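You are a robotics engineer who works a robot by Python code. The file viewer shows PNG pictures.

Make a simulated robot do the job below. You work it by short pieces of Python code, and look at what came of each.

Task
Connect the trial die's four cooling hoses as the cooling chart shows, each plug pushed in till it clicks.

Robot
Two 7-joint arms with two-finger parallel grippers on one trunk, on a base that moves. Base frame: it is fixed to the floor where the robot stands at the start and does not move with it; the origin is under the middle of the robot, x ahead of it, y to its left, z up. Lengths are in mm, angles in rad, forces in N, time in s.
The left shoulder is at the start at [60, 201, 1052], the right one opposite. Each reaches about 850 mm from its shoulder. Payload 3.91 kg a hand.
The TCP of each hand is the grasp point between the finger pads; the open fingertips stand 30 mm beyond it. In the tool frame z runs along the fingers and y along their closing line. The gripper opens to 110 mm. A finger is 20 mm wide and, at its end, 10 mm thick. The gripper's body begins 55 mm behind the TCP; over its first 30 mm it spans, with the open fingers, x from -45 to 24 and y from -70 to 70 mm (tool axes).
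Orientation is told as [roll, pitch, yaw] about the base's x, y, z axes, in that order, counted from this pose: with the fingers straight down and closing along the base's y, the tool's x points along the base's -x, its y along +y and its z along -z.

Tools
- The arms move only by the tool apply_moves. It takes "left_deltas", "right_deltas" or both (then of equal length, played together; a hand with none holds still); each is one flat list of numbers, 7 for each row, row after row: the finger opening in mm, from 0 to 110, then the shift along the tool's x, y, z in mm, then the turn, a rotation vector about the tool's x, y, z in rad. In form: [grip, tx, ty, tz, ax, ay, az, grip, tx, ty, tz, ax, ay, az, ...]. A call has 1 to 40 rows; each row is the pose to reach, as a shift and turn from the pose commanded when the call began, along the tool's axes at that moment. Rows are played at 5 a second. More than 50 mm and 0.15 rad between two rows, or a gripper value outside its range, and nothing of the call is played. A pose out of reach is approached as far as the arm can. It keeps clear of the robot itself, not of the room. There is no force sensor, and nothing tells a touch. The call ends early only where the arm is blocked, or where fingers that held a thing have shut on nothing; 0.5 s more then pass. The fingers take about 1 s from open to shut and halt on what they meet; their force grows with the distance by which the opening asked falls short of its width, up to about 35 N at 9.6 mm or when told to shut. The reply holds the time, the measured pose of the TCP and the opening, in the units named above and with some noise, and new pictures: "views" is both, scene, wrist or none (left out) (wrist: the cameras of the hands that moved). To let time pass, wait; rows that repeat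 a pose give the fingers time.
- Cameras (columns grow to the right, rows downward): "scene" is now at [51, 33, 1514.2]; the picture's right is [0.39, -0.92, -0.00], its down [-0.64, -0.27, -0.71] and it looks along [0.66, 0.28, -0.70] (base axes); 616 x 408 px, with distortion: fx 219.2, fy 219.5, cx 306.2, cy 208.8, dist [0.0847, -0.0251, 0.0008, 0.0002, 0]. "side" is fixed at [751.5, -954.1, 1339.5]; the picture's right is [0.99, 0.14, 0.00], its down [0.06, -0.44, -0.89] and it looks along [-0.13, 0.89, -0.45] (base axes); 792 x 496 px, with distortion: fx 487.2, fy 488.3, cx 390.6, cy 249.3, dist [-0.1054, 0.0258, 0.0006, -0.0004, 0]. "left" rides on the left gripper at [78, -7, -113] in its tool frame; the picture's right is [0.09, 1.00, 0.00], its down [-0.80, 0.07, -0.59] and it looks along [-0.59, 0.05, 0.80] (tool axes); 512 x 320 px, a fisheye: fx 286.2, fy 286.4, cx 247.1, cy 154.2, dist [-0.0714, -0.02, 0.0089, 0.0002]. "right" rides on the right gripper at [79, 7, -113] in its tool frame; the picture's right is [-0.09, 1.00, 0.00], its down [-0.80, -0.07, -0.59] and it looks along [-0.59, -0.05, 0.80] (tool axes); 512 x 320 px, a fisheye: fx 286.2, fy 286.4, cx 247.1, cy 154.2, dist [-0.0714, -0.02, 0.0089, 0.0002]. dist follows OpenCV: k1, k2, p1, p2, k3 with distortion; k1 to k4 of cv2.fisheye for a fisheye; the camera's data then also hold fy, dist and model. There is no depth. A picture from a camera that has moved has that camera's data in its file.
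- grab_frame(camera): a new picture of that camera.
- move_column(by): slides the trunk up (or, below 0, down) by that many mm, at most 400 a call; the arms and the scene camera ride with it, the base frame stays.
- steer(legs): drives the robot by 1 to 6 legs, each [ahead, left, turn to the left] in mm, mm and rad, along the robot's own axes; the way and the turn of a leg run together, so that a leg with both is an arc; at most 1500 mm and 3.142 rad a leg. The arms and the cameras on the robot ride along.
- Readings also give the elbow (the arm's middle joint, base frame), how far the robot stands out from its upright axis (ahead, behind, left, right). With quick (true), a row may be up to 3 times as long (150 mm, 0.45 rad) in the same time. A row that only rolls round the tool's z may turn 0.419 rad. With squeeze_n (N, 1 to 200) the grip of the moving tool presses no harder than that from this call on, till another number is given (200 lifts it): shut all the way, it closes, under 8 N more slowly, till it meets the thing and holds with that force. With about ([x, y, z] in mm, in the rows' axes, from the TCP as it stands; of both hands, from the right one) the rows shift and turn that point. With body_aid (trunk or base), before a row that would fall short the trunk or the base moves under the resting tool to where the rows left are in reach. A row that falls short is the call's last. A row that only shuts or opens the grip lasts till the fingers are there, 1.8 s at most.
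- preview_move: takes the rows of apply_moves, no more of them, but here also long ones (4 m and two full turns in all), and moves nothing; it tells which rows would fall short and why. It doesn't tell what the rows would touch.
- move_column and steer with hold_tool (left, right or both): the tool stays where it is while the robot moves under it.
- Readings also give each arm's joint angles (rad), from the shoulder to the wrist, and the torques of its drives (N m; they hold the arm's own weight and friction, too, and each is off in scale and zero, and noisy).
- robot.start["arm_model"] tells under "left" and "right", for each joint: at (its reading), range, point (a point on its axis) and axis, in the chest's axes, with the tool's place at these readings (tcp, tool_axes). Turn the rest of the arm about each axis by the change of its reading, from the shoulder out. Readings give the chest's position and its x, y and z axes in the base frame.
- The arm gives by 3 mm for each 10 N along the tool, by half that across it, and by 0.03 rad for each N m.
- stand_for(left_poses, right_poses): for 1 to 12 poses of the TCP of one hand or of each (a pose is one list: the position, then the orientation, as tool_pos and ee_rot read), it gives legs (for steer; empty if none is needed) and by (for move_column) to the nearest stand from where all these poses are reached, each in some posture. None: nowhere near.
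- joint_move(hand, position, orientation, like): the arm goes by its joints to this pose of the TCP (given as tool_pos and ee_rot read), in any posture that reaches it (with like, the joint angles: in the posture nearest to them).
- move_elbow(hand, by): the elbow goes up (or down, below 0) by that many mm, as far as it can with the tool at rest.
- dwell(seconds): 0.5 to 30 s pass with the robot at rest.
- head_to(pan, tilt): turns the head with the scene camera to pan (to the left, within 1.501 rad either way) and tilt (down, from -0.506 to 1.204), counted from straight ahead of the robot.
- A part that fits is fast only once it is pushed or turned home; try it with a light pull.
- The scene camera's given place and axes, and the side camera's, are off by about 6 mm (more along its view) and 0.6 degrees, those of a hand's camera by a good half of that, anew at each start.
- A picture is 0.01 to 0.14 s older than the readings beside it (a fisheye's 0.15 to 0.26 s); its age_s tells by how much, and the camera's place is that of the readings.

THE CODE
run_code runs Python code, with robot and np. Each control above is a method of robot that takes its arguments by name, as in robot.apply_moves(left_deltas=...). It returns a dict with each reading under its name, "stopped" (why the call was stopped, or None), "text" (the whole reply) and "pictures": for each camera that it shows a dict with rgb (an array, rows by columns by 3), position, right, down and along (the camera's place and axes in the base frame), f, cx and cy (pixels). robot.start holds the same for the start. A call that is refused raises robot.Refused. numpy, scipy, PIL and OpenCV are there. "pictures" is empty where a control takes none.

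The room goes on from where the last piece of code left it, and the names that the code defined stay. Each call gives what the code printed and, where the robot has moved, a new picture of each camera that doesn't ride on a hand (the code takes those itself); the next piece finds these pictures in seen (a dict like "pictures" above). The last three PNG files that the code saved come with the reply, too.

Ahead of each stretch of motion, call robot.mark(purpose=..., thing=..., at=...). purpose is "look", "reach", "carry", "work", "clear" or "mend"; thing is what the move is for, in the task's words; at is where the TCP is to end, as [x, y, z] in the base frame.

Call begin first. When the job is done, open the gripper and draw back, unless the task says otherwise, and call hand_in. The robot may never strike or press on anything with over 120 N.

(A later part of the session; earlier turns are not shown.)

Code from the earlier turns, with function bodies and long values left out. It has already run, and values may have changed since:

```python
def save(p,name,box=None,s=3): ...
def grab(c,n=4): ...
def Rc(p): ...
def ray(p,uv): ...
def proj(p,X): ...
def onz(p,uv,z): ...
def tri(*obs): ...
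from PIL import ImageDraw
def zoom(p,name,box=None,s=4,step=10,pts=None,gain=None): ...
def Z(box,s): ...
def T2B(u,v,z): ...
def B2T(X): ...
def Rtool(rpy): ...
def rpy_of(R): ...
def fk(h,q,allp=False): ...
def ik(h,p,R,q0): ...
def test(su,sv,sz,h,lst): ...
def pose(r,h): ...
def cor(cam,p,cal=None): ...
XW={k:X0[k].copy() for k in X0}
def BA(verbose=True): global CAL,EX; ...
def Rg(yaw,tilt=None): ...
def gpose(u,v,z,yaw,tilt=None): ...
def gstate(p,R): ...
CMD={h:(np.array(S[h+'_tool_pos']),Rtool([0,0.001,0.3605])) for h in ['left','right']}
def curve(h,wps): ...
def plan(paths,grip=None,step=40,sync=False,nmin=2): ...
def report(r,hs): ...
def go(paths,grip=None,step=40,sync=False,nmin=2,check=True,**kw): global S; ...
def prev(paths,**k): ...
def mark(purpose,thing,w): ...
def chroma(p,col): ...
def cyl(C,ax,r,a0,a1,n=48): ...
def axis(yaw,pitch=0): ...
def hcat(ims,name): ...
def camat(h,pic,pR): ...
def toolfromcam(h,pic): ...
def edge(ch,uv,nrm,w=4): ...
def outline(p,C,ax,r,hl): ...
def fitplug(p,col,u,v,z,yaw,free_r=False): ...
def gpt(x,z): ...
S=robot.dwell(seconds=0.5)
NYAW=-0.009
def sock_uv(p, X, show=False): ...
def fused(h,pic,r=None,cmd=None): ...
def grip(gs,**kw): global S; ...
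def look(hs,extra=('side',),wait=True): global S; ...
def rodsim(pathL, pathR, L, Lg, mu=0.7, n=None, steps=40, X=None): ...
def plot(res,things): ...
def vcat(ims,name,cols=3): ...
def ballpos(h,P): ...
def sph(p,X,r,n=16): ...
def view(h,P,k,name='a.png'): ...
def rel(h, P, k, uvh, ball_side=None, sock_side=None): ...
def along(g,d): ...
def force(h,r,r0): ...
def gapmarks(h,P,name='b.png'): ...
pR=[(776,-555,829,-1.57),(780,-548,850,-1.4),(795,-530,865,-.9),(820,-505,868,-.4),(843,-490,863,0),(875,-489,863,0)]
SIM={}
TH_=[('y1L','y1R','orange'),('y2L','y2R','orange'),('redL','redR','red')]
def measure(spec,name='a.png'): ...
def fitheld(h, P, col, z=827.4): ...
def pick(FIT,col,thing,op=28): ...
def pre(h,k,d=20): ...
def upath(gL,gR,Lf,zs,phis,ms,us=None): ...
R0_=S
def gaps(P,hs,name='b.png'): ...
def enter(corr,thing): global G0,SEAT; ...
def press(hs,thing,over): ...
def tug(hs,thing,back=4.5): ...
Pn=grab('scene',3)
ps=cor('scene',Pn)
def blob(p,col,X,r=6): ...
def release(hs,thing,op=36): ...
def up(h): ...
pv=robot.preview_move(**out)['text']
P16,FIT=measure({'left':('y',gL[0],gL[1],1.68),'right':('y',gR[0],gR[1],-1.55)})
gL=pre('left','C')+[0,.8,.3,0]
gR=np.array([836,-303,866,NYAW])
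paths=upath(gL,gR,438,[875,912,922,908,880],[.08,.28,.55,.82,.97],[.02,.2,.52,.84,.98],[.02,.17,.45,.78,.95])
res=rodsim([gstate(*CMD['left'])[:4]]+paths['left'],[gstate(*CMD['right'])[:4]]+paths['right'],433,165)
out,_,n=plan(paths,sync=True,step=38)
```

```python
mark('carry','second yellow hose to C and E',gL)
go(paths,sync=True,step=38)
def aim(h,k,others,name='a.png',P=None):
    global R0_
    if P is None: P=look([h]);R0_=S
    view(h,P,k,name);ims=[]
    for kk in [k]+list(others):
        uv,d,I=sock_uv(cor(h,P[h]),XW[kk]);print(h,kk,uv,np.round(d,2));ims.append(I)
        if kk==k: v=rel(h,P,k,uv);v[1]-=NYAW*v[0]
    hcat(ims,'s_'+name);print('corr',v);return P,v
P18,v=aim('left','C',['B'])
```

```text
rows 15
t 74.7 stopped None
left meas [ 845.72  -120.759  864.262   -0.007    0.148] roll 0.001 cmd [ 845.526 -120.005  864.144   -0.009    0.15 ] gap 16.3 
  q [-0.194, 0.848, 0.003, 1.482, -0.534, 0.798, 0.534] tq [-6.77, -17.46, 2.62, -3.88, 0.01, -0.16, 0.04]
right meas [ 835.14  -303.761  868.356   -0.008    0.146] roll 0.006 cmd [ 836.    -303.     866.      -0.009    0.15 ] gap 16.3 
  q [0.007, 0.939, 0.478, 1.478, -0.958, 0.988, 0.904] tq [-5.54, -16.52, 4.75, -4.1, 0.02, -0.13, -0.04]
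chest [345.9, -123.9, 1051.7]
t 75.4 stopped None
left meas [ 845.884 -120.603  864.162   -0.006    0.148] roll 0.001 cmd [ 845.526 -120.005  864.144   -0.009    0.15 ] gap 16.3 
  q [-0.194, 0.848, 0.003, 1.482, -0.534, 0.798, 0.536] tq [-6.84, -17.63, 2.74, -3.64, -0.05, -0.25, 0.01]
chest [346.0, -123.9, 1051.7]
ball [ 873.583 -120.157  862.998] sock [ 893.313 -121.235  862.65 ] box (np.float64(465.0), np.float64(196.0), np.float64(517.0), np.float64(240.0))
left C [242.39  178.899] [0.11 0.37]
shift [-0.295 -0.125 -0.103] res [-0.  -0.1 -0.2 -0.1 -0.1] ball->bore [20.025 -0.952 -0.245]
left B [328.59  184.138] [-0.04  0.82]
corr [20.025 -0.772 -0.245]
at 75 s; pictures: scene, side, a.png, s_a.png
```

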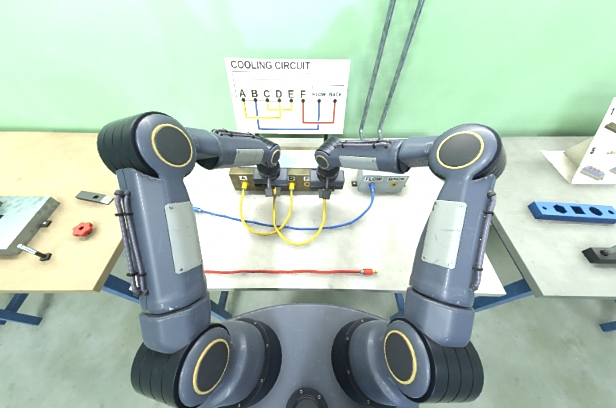

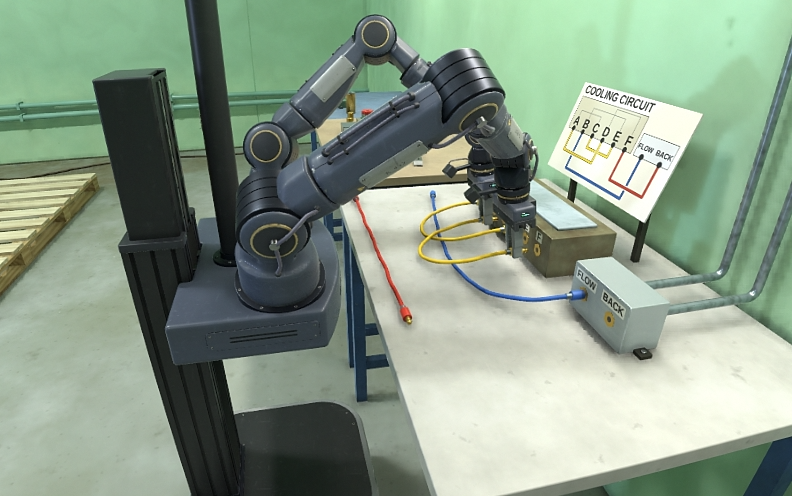

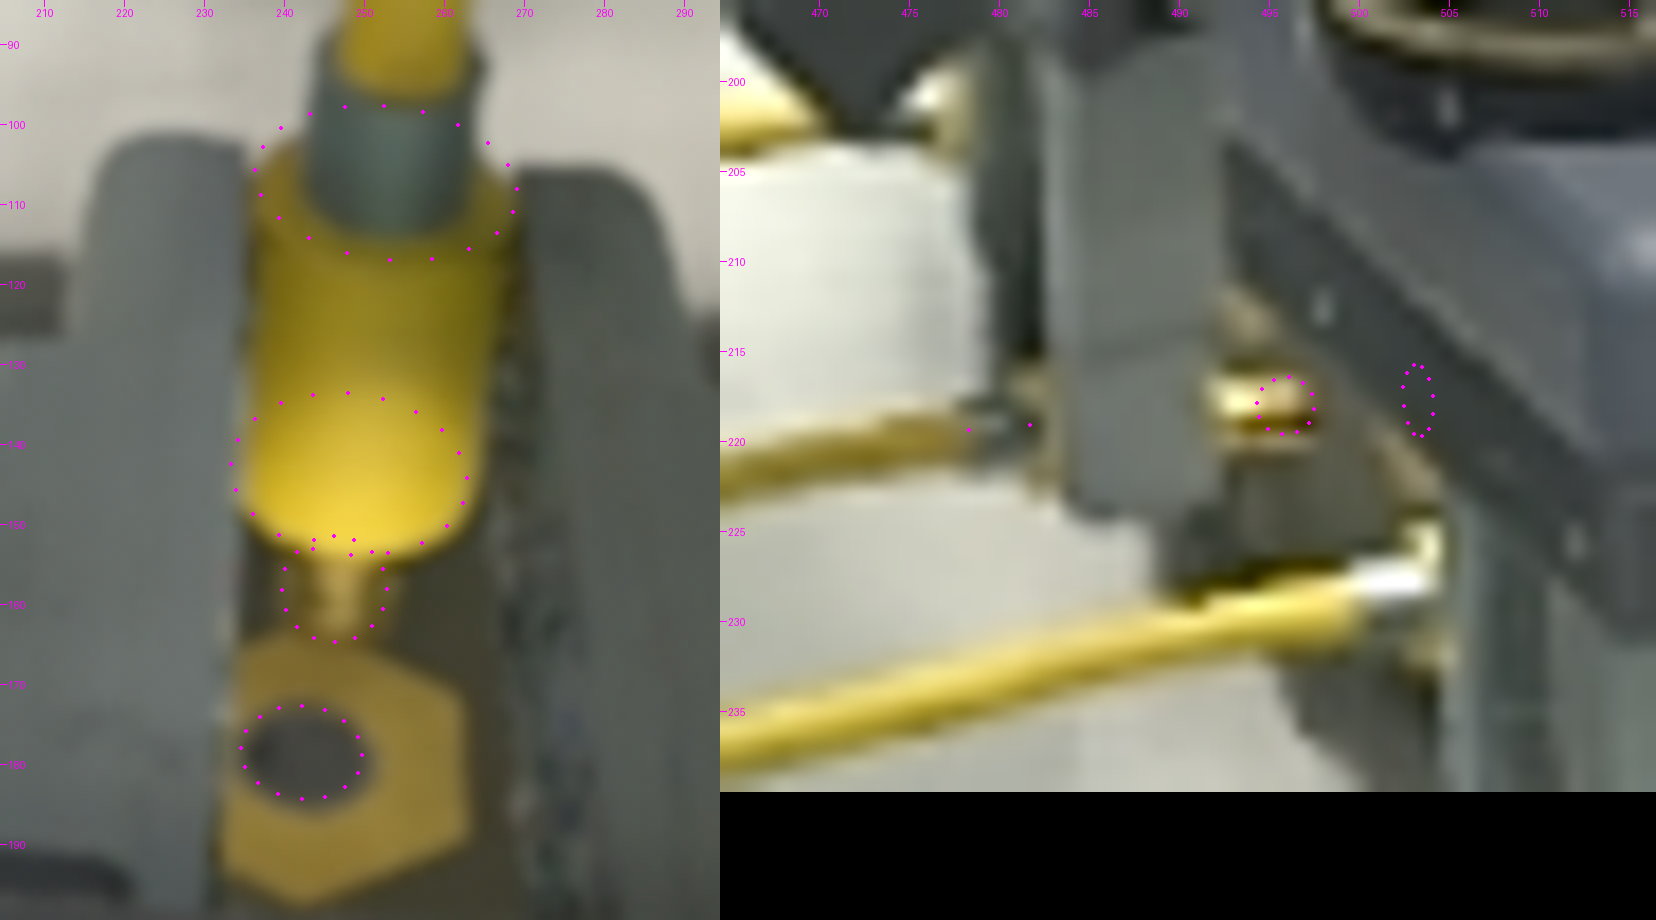

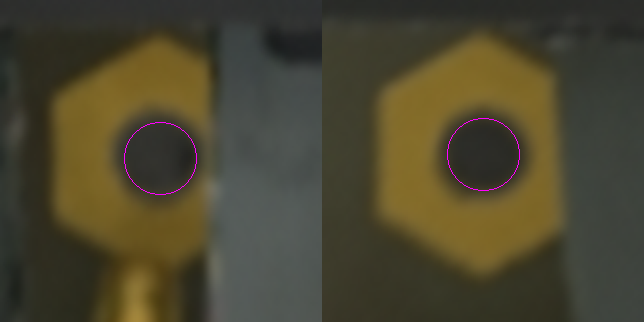

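```python
def connect(corr,thing):
    hs=list(corr);F=enter(corr,thing)
    if not all(f[0]<8.5 for f in F.values()):
        P=look(hs);gaps(P,hs);print('BLOCKED?');return P
    press(hs,thing,14 if len(hs)>1 else 12)
    return tug(hs,thing,5 if len(hs)>1 else 4.2)
P19=connect({'left':v},'yellow hose plug into C')
```

```text
rows 5
t 76.6 stopped None
left meas [ 866.504 -119.201  863.748   -0.008    0.144] roll 0.0 cmd [ 869.85  -120.996  863.899   -0.009    0.15 ] gap 16.3 
  q [-0.176, 0.901, 0.017, 1.374, -0.515, 0.85, 0.49] tq [-5.53, -17.95, 1.69, -5.31, -0.8, -0.88, 0.02]
chest [345.5, -124.3, 1051.7]
{'left': array([ 4.6,  2.2, -1.1])}
rows 5
t 77.8 stopped None
left meas [ 878.42  -120.391  864.149   -0.01     0.144] roll 0.003 cmd [ 889.849 -121.176  863.399   -0.009    0.175] gap 16.3 
  q [-0.171, 0.934, 0.021, 1.307, -0.51, 0.881, 0.469] tq [-5.07, -20.12, 1.41, -11.09, -2.53, -4.68, -0.04]
chest [343.9, -125.0, 1052.8]
t 78.3 stopped None
left meas [ 878.49  -120.425  864.145   -0.01     0.143] roll 0.003 cmd [ 889.849 -121.176  863.399   -0.009    0.175] gap 16.3 
  q [-0.169, 0.935, 0.021, 1.307, -0.508, 0.883, 0.468] tq [-5.75, -20.41, 1.45, -10.94, -2.56, -4.91, -0.02]
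chest [344.0, -125.0, 1052.7]
{'left': array([24.4,  1.5, -4.7])}
hex tip rows for gap 0,2,4,6,8 [162.5 165.  167.4 169.8 172.2]
rows 3
t 79.2 stopped None
left meas [ 878.328 -120.363  863.877   -0.011    0.152] roll 0.0 cmd [ 873.65  -121.03   863.499   -0.009    0.142] gap 16.3 
  q [-0.175, 0.915, 0.016, 1.34, -0.513, 0.857, 0.478] tq [-7.05, -16.55, 2.78, 0.07, 0.99, 1.64, 0.03]
chest [347.8, -123.7, 1052.6]
t 79.7 stopped None
left meas [ 878.329 -120.401  863.892   -0.011    0.156] roll -0.003 cmd [ 873.65  -121.03   863.499   -0.009    0.142] gap 16.3 
  q [-0.175, 0.915, 0.016, 1.342, -0.515, 0.852, 0.48] tq [-7.09, -16.76, 2.86, 0.39, 1.08, 2.07, 0.04]
chest [347.6, -123.8, 1052.6]
{'left': array([-12.,  -0.,   2.])}
hex tip rows for gap 0,2,4,6,8 [162.5 165.  167.4 169.9 172.2]
at 80 s; pictures: scene, side, b.png, c.png
```

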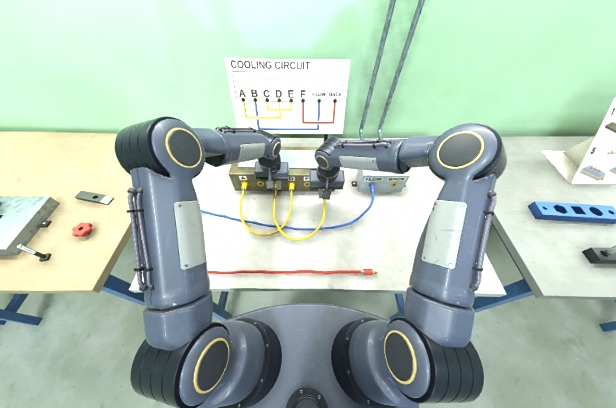

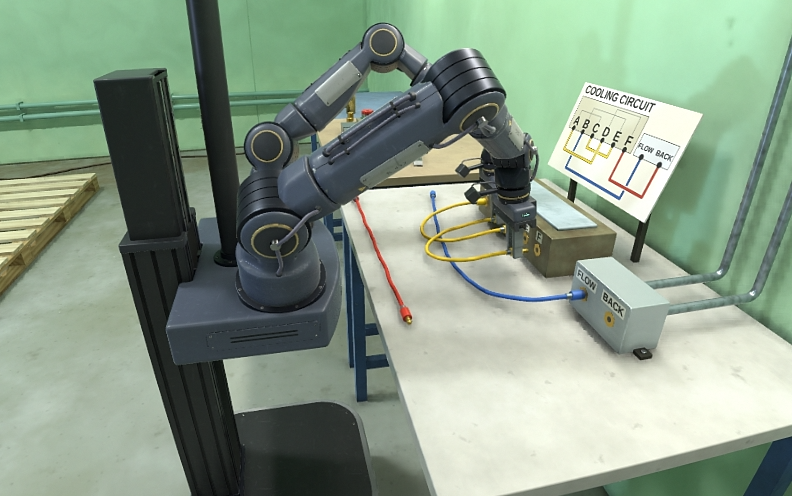

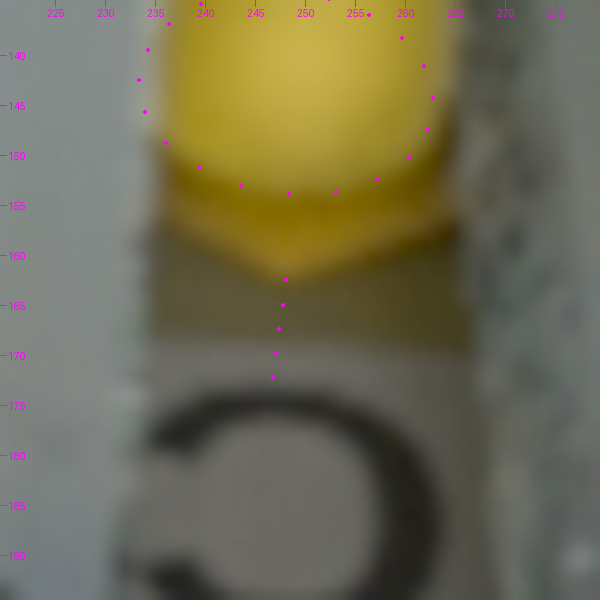

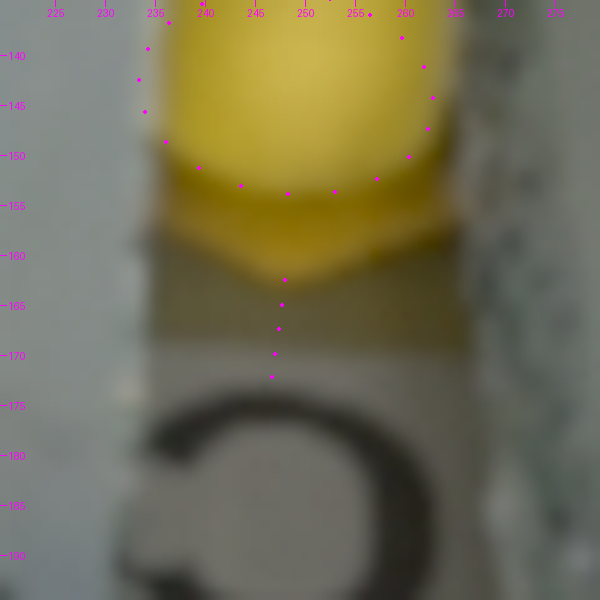

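```python
release(['left'],'yellow hose plug in C')
gR=pre('right','E')+[0,0,-.6,0]
paths={'left':[up('left'),(835,30,925,.55),(802,155,895,1.22),gpt([798,173,1.29],868)],'right':[(840,-250,863,NYAW),tuple(gR)]}
out,_,n=plan(paths);pv=robot.preview_move(**out)['text'];print(pv)
assert 'every row is in reach' in pv
mark('carry','yellow hose plug to E',gR)
go(paths)
P20,v=aim('right','E',['F'])
```

```text
t 80.6 stopped None
left meas [ 872.342 -120.548  863.222   -0.01     0.136] roll -0.002 cmd [ 873.65  -121.03   863.499   -0.009    0.142] gap 36.5 
  q [-0.173, 0.915, 0.019, 1.346, -0.508, 0.867, 0.476] tq [-6.8, -18.1, 2.76, -3.96, -0.05, -0.09, -0.01]
chest [346.6, -122.7, 1052.5]
every row is in reach
rows 16
t 84.9 stopped None
left meas [797.54  168.953 868.359   1.292   0.147] roll 0.002 cmd [797.169 170.117 868.      1.29    0.15 ] gap 36.5 
  q [0.094, 0.682, -0.337, 1.475, -0.326, 0.827, 1.147] tq [-5.96, -16.62, 0.86, -3.61, -0.25, -0.08, 0.03]
right meas [ 844.617 -240.46   861.959   -0.007    0.147] roll -0.003 cmd [ 844.634 -240.467  861.95    -0.009    0.15 ] gap 16.3 
  q [-0.124, 1.056, 0.478, 1.333, -0.963, 1.052, 0.965] tq [-6.11, -17.47, 4.8, -4.34, 0.0, -0.22, -0.01]
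chest [346.9, -122.7, 1051.9]
t 85.4 stopped None
right meas [ 844.688 -240.272  861.959   -0.007    0.147] roll -0.003 cmd [ 844.634 -240.467  861.95    -0.009    0.15 ] gap 16.3 
  q [-0.124, 1.056, 0.478, 1.333, -0.963, 1.052, 0.965] tq [-6.09, -16.99, 4.81, -4.21, -0.03, -0.17, 0.0]
chest [346.9, -122.6, 1051.9]
ball [ 871.943 -239.867  862.317] sock [ 892.283 -240.895  862.639] box (np.float64(486.0), np.float64(216.0), np.float64(538.0), np.float64(260.0))
right E [253.144 179.06 ] [0.84 0.37]
shift [-0.318 -0.799 -0.092] res [-0.1 -0.  -0.  -0.6 -0.1] ball->bore [20.658 -0.23   0.415]
right F [167.915 183.347] [1.15 0.4 ]
corr [20.658 -0.044  0.415]
at 85 s; pictures: scene, side, a.png, s_a.png
```

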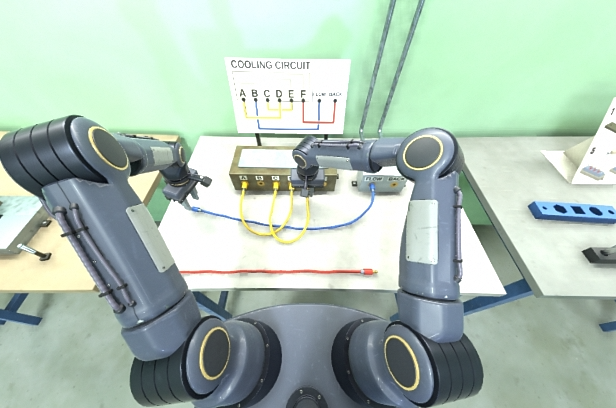

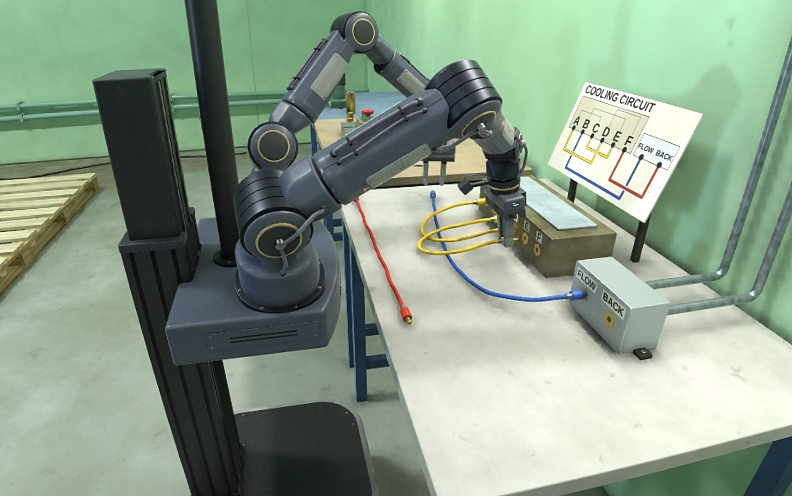

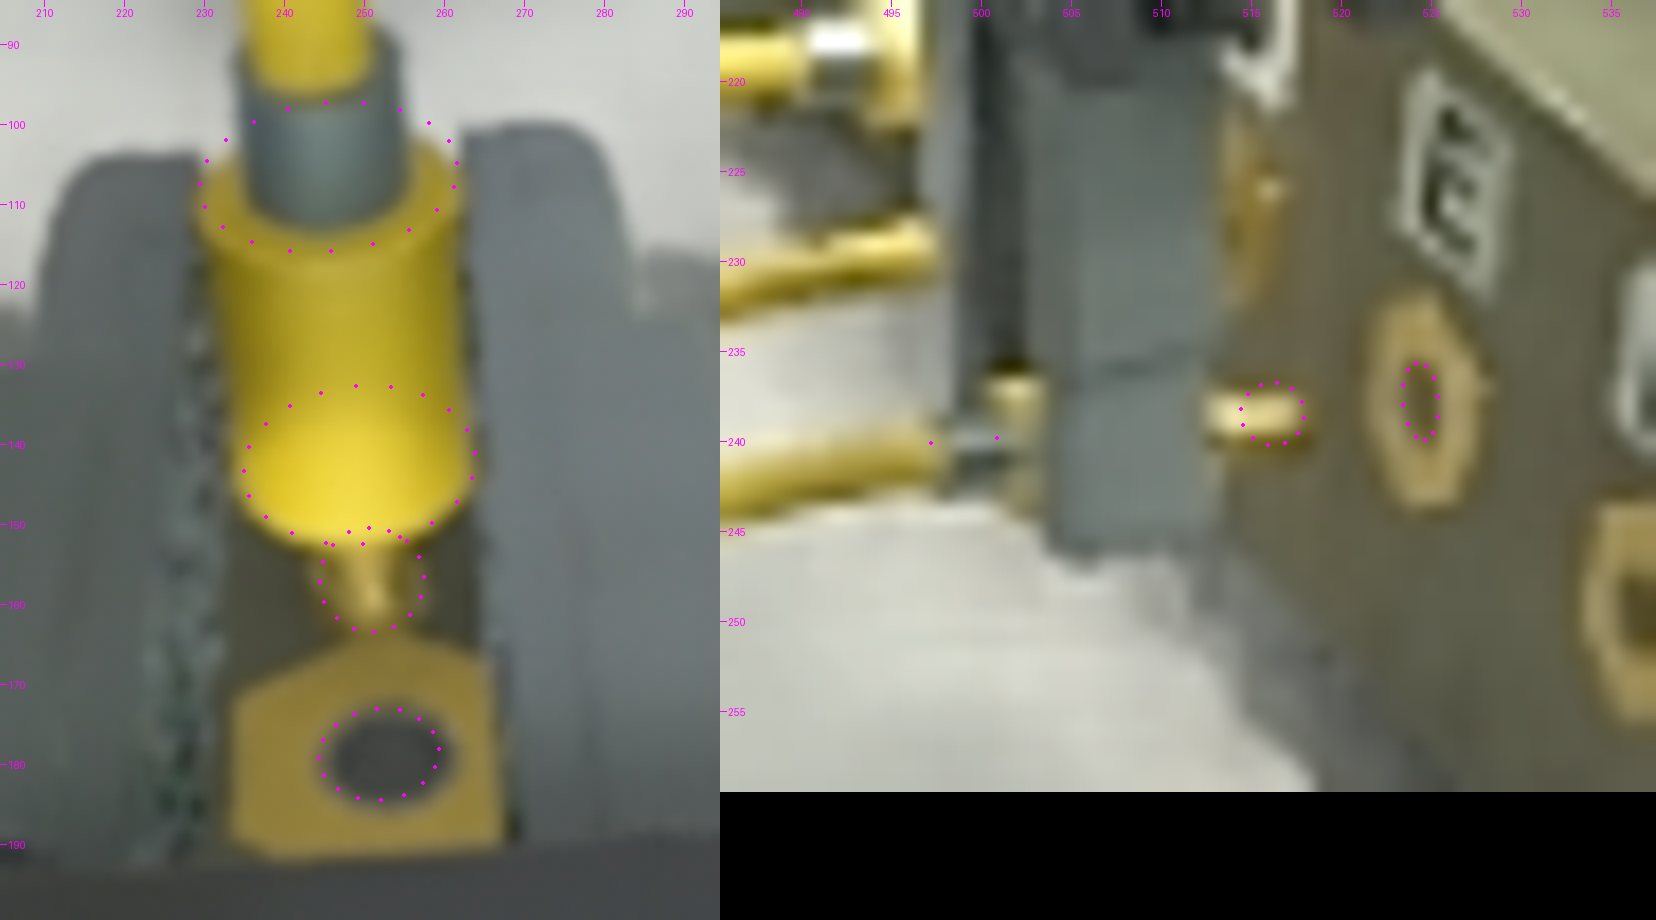

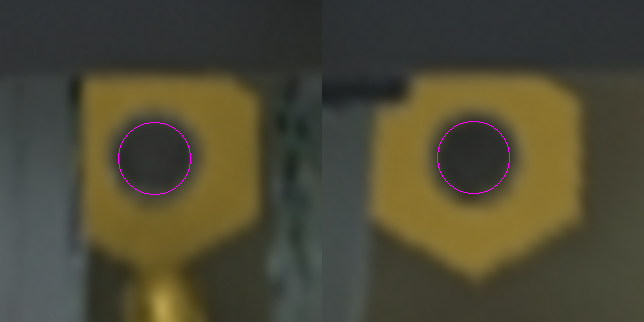

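```python
P21=connect({'right':v+[-.3,.2,.3]},'yellow hose plug into E')
zoom(P21['side'],'a.png',(390,180,600,320),7,10)
```

```text
rows 5
t 86.6 stopped None
right meas [ 865.474 -241.196  863.145   -0.005    0.143] roll -0.001 cmd [ 869.29  -240.533  862.665   -0.009    0.15 ] gap 16.3 
  q [-0.126, 1.1, 0.48, 1.222, -0.944, 1.091, 0.892] tq [-4.78, -18.02, 3.26, -6.18, -0.93, -0.57, 0.02]
chest [346.0, -123.1, 1051.5]
{'right': array([ 4.8, -1.6, -0.7])}
rows 5
t 88.1 stopped None
right meas [ 879.107 -240.042  864.038   -0.006    0.141] roll -0.002 cmd [ 889.289 -240.713  862.165   -0.009    0.175] gap 16.4 
  q [-0.131, 1.134, 0.476, 1.147, -0.932, 1.115, 0.848] tq [-3.86, -22.63, 2.54, -12.48, -3.61, -4.02, -0.07]
chest [344.0, -124.9, 1051.0]
t 88.6 stopped None
right meas [ 879.107 -240.042  864.038   -0.006    0.141] roll -0.002 cmd [ 889.289 -240.713  862.165   -0.009    0.175] gap 16.4 
  q [-0.131, 1.133, 0.476, 1.147, -0.932, 1.115, 0.848] tq [-3.48, -22.77, 2.29, -12.42, -3.53, -4.01, -0.07]
chest [344.1, -124.8, 1051.1]
{'right': array([24.3,  0.9, -1.8])}
hex tip rows for gap 0,2,4,6,8 [160.9 163.4 165.8 168.2 170.5]
rows 3
t 89.5 stopped None
right meas [ 879.065 -240.221  863.78    -0.004    0.153] roll 0.003 cmd [ 873.09  -240.567  862.265   -0.009    0.142] gap 16.4 
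  q [-0.113, 1.119, 0.501, 1.187, -0.965, 1.101, 0.878] tq [-6.05, -16.27, 4.32, -0.89, 1.25, 1.88, 0.07]
chest [348.0, -122.6, 1051.4]
t 90.0 stopped None
right meas [ 878.773 -240.185  863.784   -0.004    0.154] roll 0.004 cmd [ 873.09  -240.567  862.265   -0.009    0.142] gap 16.4 
  q [-0.113, 1.119, 0.501, 1.189, -0.967, 1.1, 0.878] tq [-6.06, -16.78, 4.54, -0.21, 1.28, 1.98, 0.08]
chest [347.7, -122.8, 1051.4]
{'right': array([-11.4,  -3.3,   1.9])}
hex tip rows for gap 0,2,4,6,8 [160.9 163.4 165.8 168.2 170.6]
at 90 s; pictures: scene, side, b.png, c.png, a.png
```

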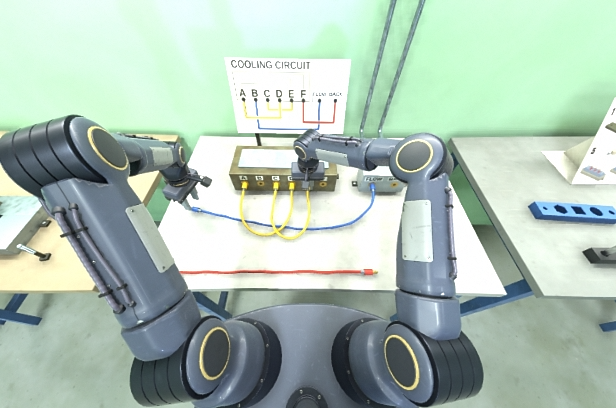

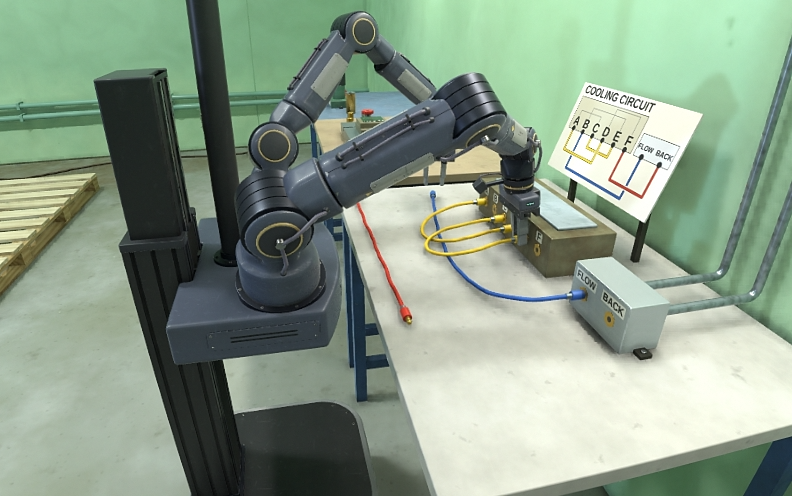

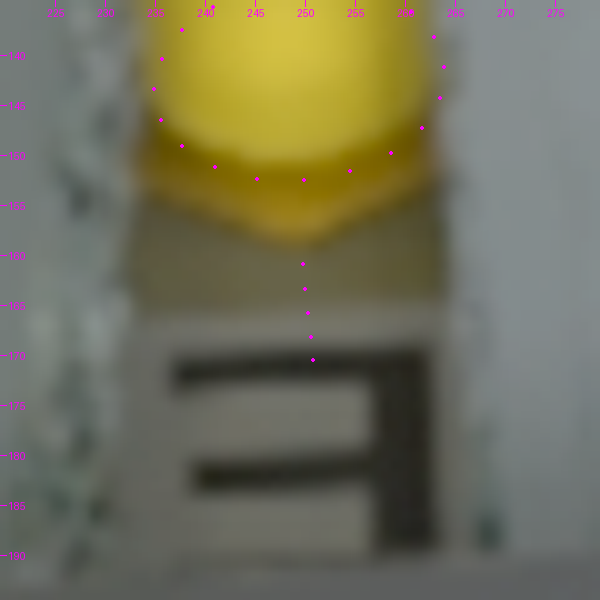

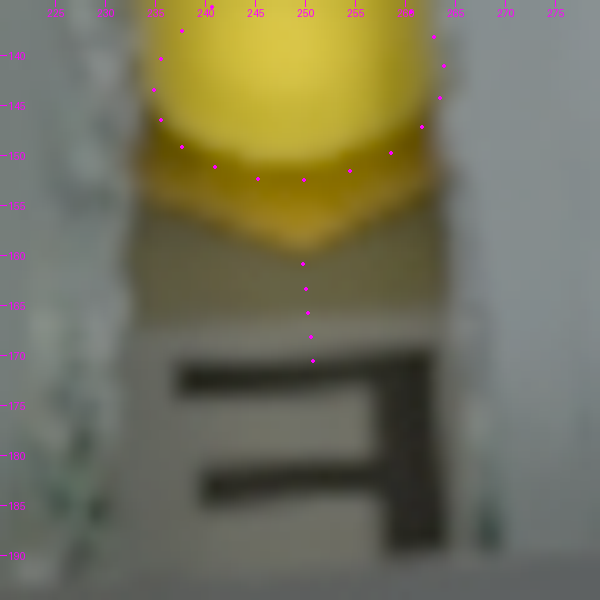

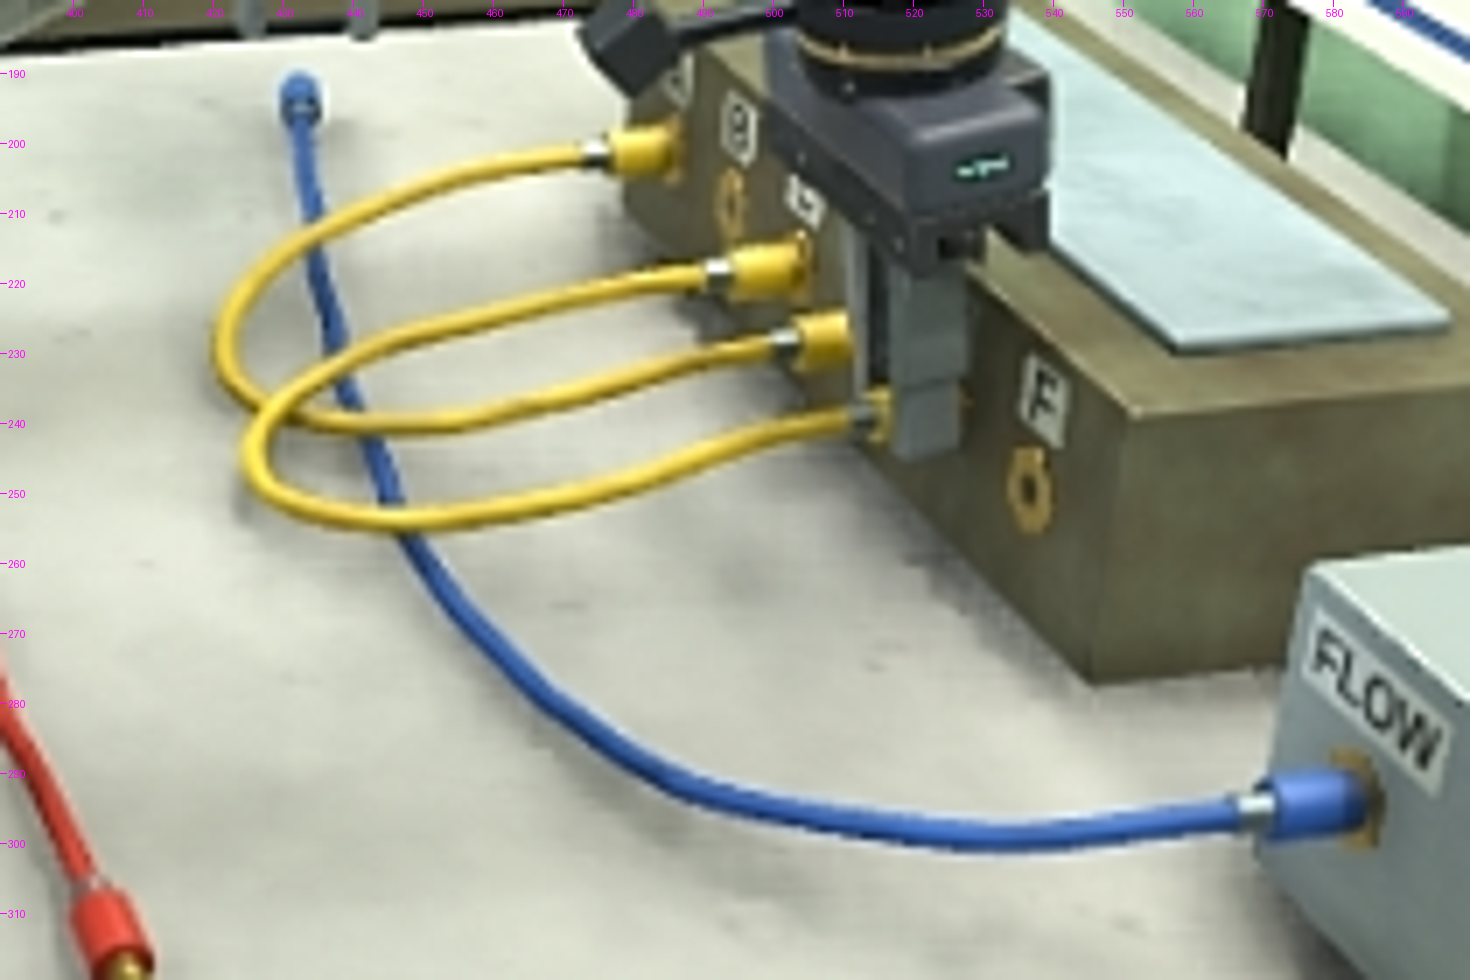

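```python
release(['right'],'yellow hose plug in E')
P22,FIT=measure({'left':('b',798,173,1.29)},'b.png')
assert np.linalg.norm(FIT['left'][:2]-[798,173])<6
BACKOFF=3.3
P23=pick(FIT,'b','blue cooling hose free plug',28)
gL=pre('left','B')+[0,.3,0,0]
pl1=[(785,163,838,1.15),(745,138,840,.7),(715,110,842,.4)]
pl2=[(735,75,885,.3),(775,5,908,.15),(820,-52,895,.03),tuple(gL)]
ims=[]
for Lg in (145,160,180):
    X=rodsim([(740,135,848,.3),(768,156,848,.75),(798,172,829,1.3)],[pR[-1]]*2,710,Lg,X=SIM[170].copy(),n=32)[-1][0]
    r1=rodsim([gstate(*CMD['left'])[:4]]+pl1,[pR[-1]]*2,710,Lg,X=X.copy(),n=32)
    r2=rodsim([pl1[-1]]+pl2,[pR[-1]]*2,710,Lg,X=r1[-1][0].copy(),n=32)
    for rr in (r1,r2):
        im=plot(rr,TH_[2:]);d=ImageDraw.Draw(im);m=lambda p:((260-p[1])*.58,(920-p[0])*.58)
        for vc,r_,ua in [(-91,90,690),(-181,66,682)]:
            d.line([m((880,vc+r_))]+[m((ua+r_-r_*np.sin(t),vc+r_*np.cos(t))) for t in np.linspace(0,np.pi,20)]+[m((880,vc-r_))],fill='orange',width=3)
        ims.append(im);print(Lg,min(r[0][:,0].min() for r in rr))
vcat(ims,'c.png',2)
```

```text
t 90.7 stopped None
right meas [ 872.764 -241.552  860.935   -0.008    0.14 ] roll -0.003 cmd [ 873.09  -240.567  862.265   -0.009    0.142] gap 36.4 
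  q [-0.113, 1.119, 0.499, 1.192, -0.96, 1.11, 0.881] tq [-6.48, -17.69, 4.64, -4.6, 0.0, -0.02, -0.08]
chest [346.6, -124.2, 1051.2]
t 91.2 stopped None
left meas [797.13  168.999 868.559   1.292   0.147] roll 0.002 cmd [797.169 170.117 868.      1.29    0.15 ] gap 36.5 
  q [0.094, 0.684, -0.337, 1.473, -0.326, 0.826, 1.148] tq [-6.05, -16.73, 1.02, -3.81, -0.21, -0.12, 0.02]
chest [346.8, -124.1, 1051.1]
left plug [796.706 172.791   1.292   8.57 ] 0.15 in cmd terms [796.644 173.76    1.29   -0.261]
rows 3
t 92.2 stopped None
left meas [795.132 172.066 829.256   1.292   0.146] roll 0.004 cmd [795.73  170.589 828.439   1.29    0.15 ] gap 28.6 
  q [0.126, 0.754, -0.34, 1.487, -0.321, 0.738, 1.15] tq [-5.95, -17.4, 0.95, -3.68, -0.14, -0.16, -0.02]
chest [346.8, -124.0, 1051.2]
t 93.0 stopped None
left meas [795.068 171.741 829.252   1.292   0.145] roll 0.006 cmd [795.73  170.589 828.439   1.29    0.15 ] gap 16.5 
  q [0.126, 0.754, -0.339, 1.487, -0.321, 0.738, 1.15] tq [-6.09, -17.11, 0.88, -3.44, -0.18, -0.11, 0.0]
chest [346.8, -124.0, 1051.1]
left held [795.665 170.862 829.35    1.292   0.147] 1.6 (array([-1.333, -0.   , 26.169]), array([-0.989, -0.   ,  0.147]))
145 627.3987071090871
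145 605.9832345743632
160 624.5282201836152
160 602.3122176255296
180 622.6185666632866
180 599.9555418734875
at 93 s; pictures: scene, side, b.png, a.png, c.png
```

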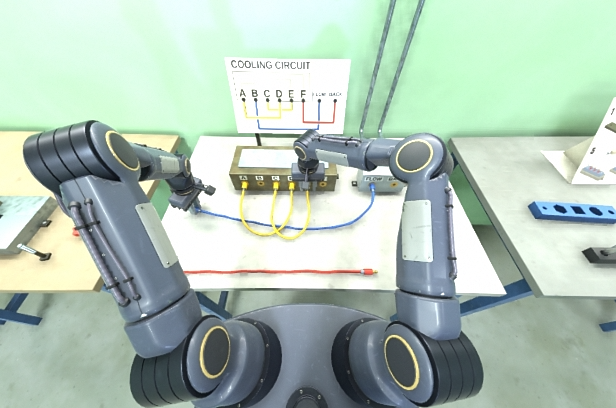

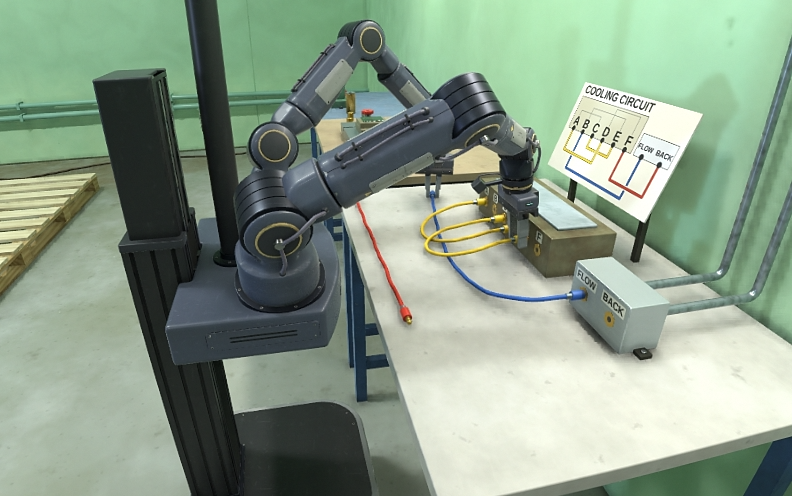

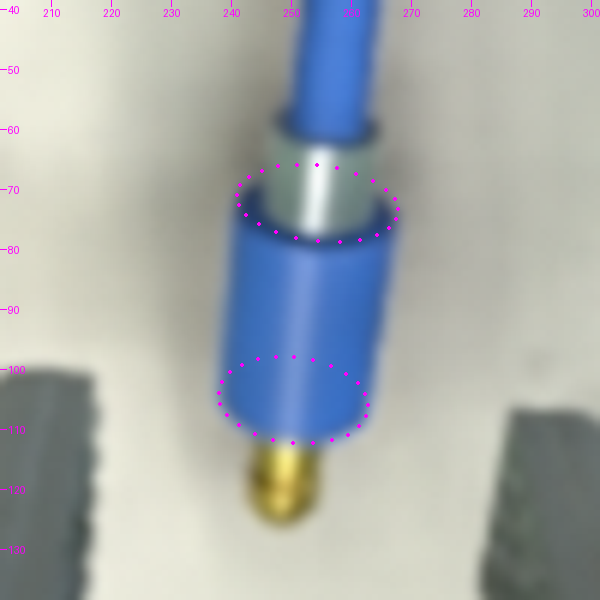

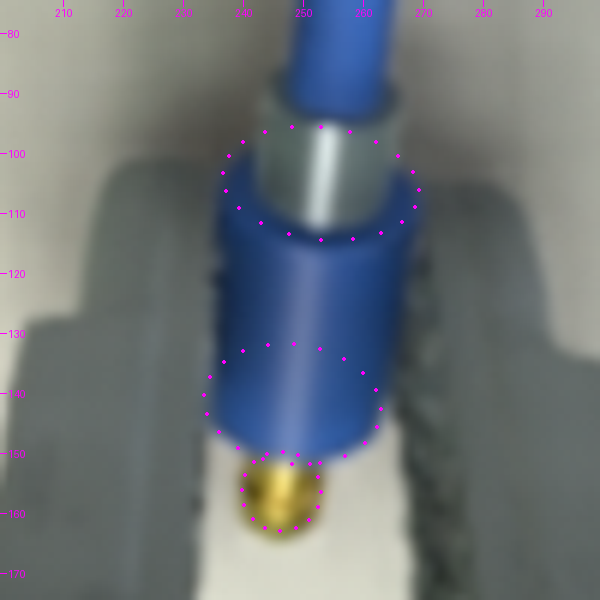

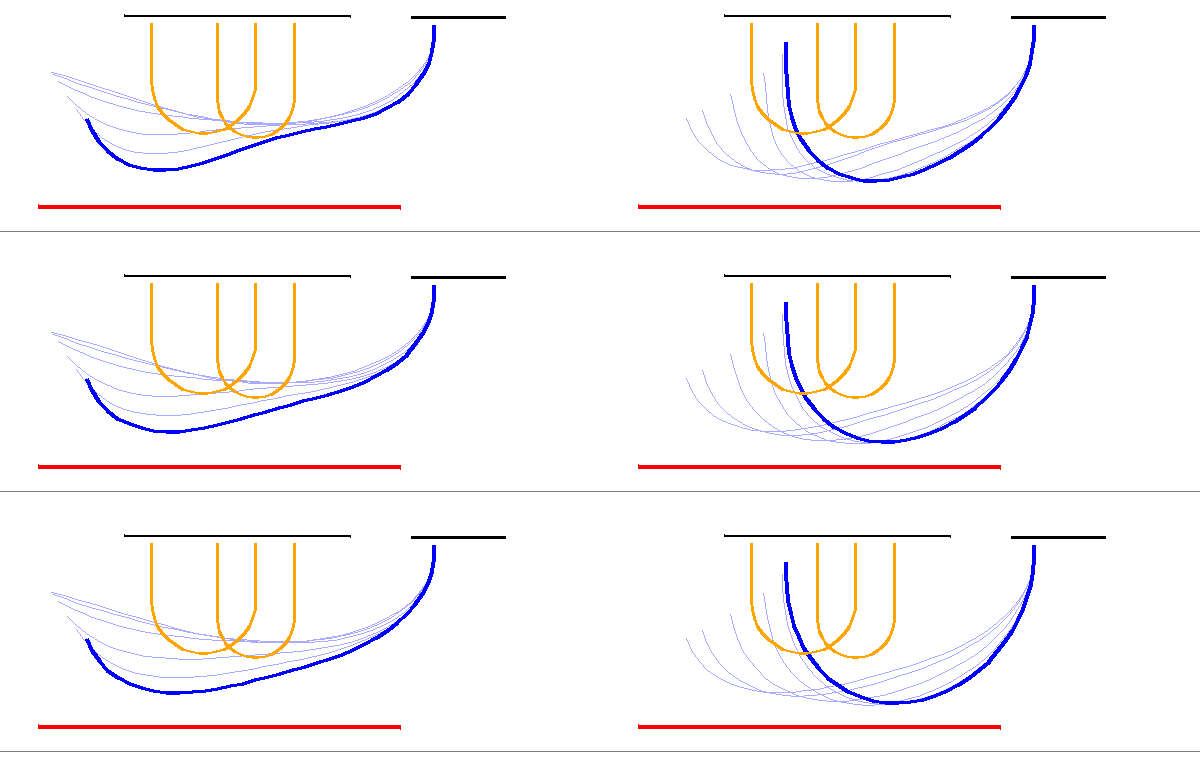

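```python
pl1=[(785,165,838,1.2),(735,150,839,1.0),(692,120,843,.6)]
r1=rodsim([gstate(*CMD['left'])[:4]]+pl1,[pR[-1]]*2,710,160,X=X.copy(),n=32);print(min(r[0][:,0].min() for r in r1),max(r[1] for r in r1))
assert min(r[0][:,0].min() for r in r1)>595 and max(r[1] for r in r1)<1500
mark('carry','blue hose plug to B',pl1[-1])
go({'left':pl1},step=30)
Pn={c_:grab(c_,2) for c_ in ['scene','side']}
zoom(Pn['side'],'a.png',(350,180,600,330),6,10);zoom(Pn['scene'],'b.png',(145,145,465,295),5,10,gain=1.4)
```

```text
619.9770381280373 276.4505551789611
rows 7
t 94.9 stopped None
left meas [690.024 121.177 844.859   0.602   0.147] roll 0.0 cmd [692.   120.   843.     0.6    0.15] gap 16.5 
  q [0.147, 0.454, -0.257, 2.005, -0.553, 0.476, 0.681] tq [-4.94, -12.19, 1.55, -2.31, -0.14, -0.05, 0.0]
chest [346.5, -124.2, 1051.1]
at 95 s; pictures: scene, side, a.png, b.png
```

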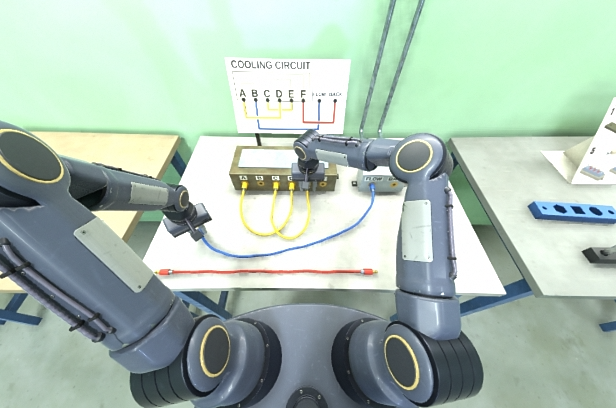

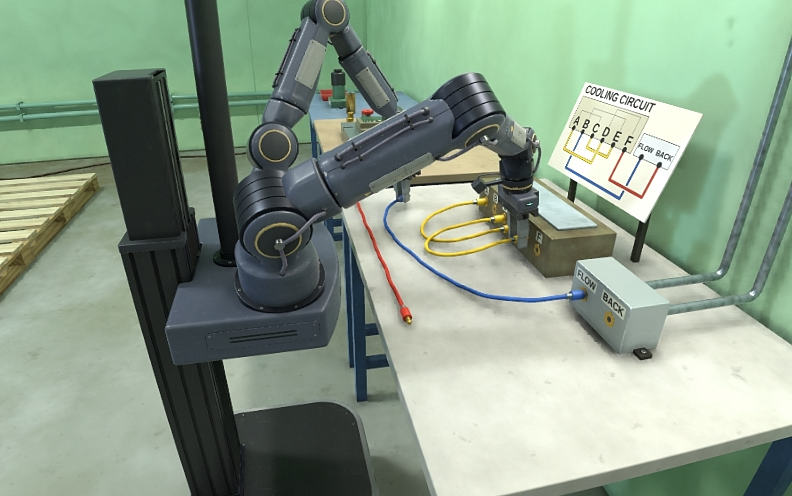

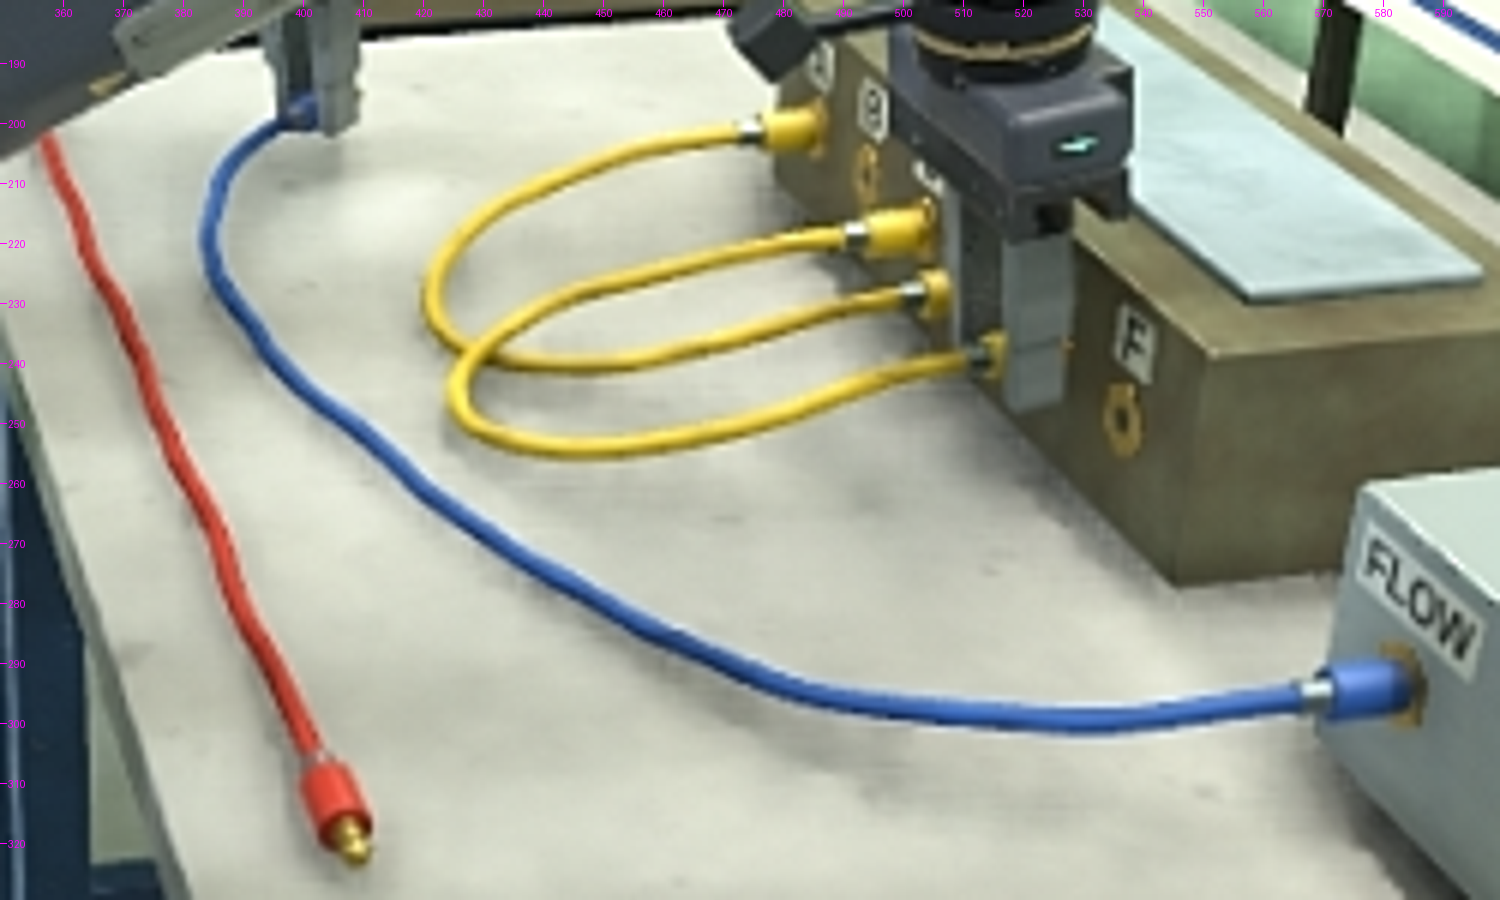

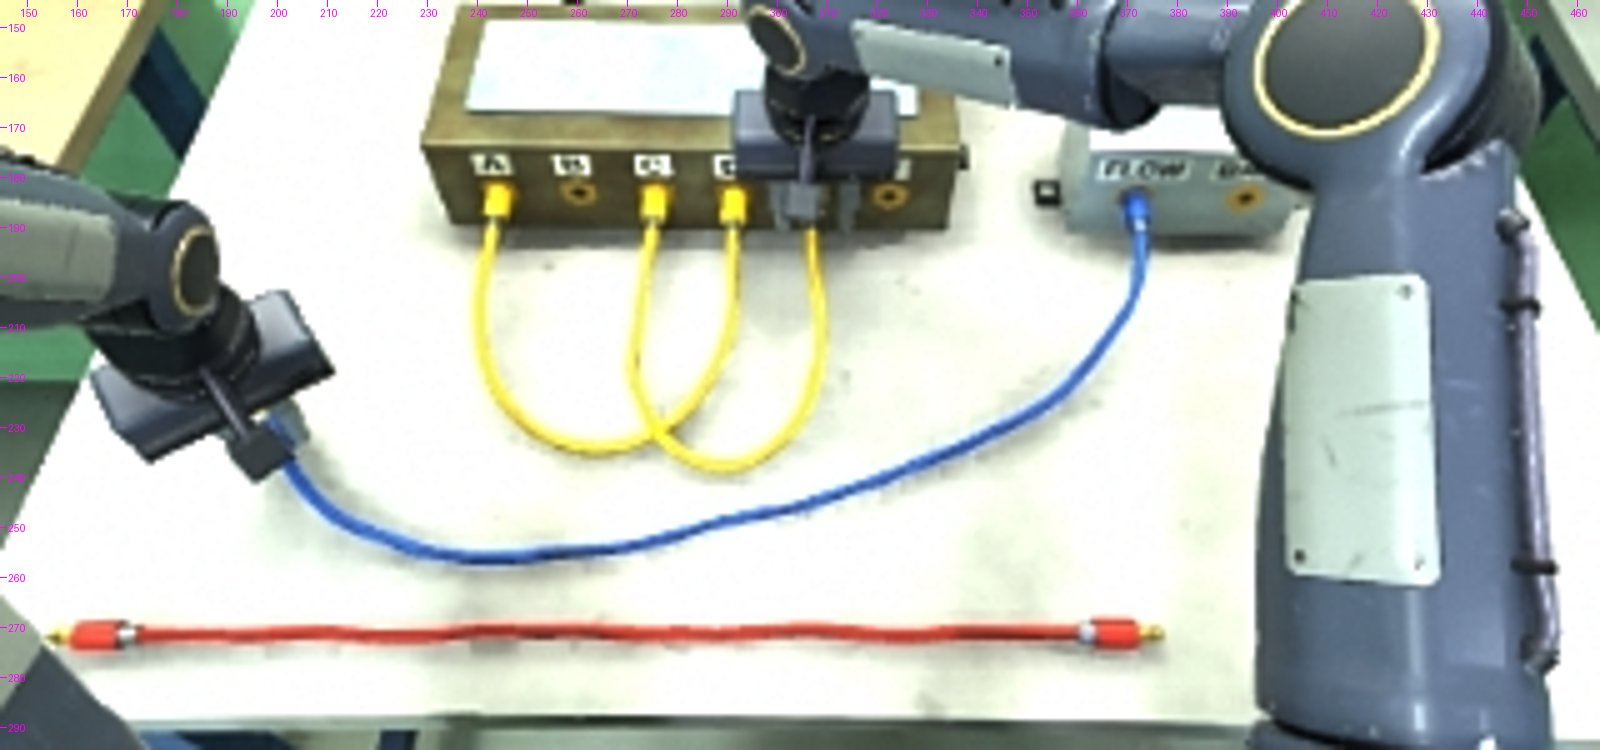

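```python
pl2=[(725,85,888,.42),(775,8,910,.18),(820,-52,895,.03),tuple(gL+[0,0,-.6,0])]
out,_,n=plan({'left':pl2},step=35);pv=robot.preview_move(**out)['text'];print(pv)
assert 'every row is in reach' in pv
mark('carry','blue hose plug to B',pl2[-1])
go({'left':pl2},step=35)
P24,v=aim('left','B',[])
```

```text
every row is in reach
rows 9
t 97.4 stopped None
left meas [847.44  -60.709 864.455  -0.012   0.146] roll 0.0 cmd [846.892 -60.682 863.921  -0.009   0.15 ] gap 16.5 
  q [-0.065, 0.794, 0.03, 1.504, -0.546, 0.792, 0.421] tq [-6.29, -16.86, 3.02, -3.63, 0.02, -0.1, -0.01]
chest [347.0, -124.4, 1050.8]
t 97.9 stopped None
left meas [847.44  -60.709 864.455  -0.012   0.146] roll 0.0 cmd [846.892 -60.682 863.921  -0.009   0.15 ] gap 16.5 
  q [-0.065, 0.794, 0.03, 1.504, -0.546, 0.792, 0.421] tq [-6.63, -17.5, 2.8, -3.51, -0.11, -0.19, -0.01]
chest [347.1, -124.4, 1050.8]
ball [874.331 -61.28  862.347] sock [893.832 -61.404 862.65 ] box (np.float64(456.0), np.float64(187.0), np.float64(508.0), np.float64(231.0))
left B [246.538 178.222] [1.71 0.48]
shift [-0.358 -1.685 -0.16 ] res [-0.2 -0.1  0.2 -1.1 -0.2] ball->bore [19.859  1.56   0.463]
corr [19.859  1.739  0.463]
at 98 s; pictures: scene, side, a.png, s_a.png
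```

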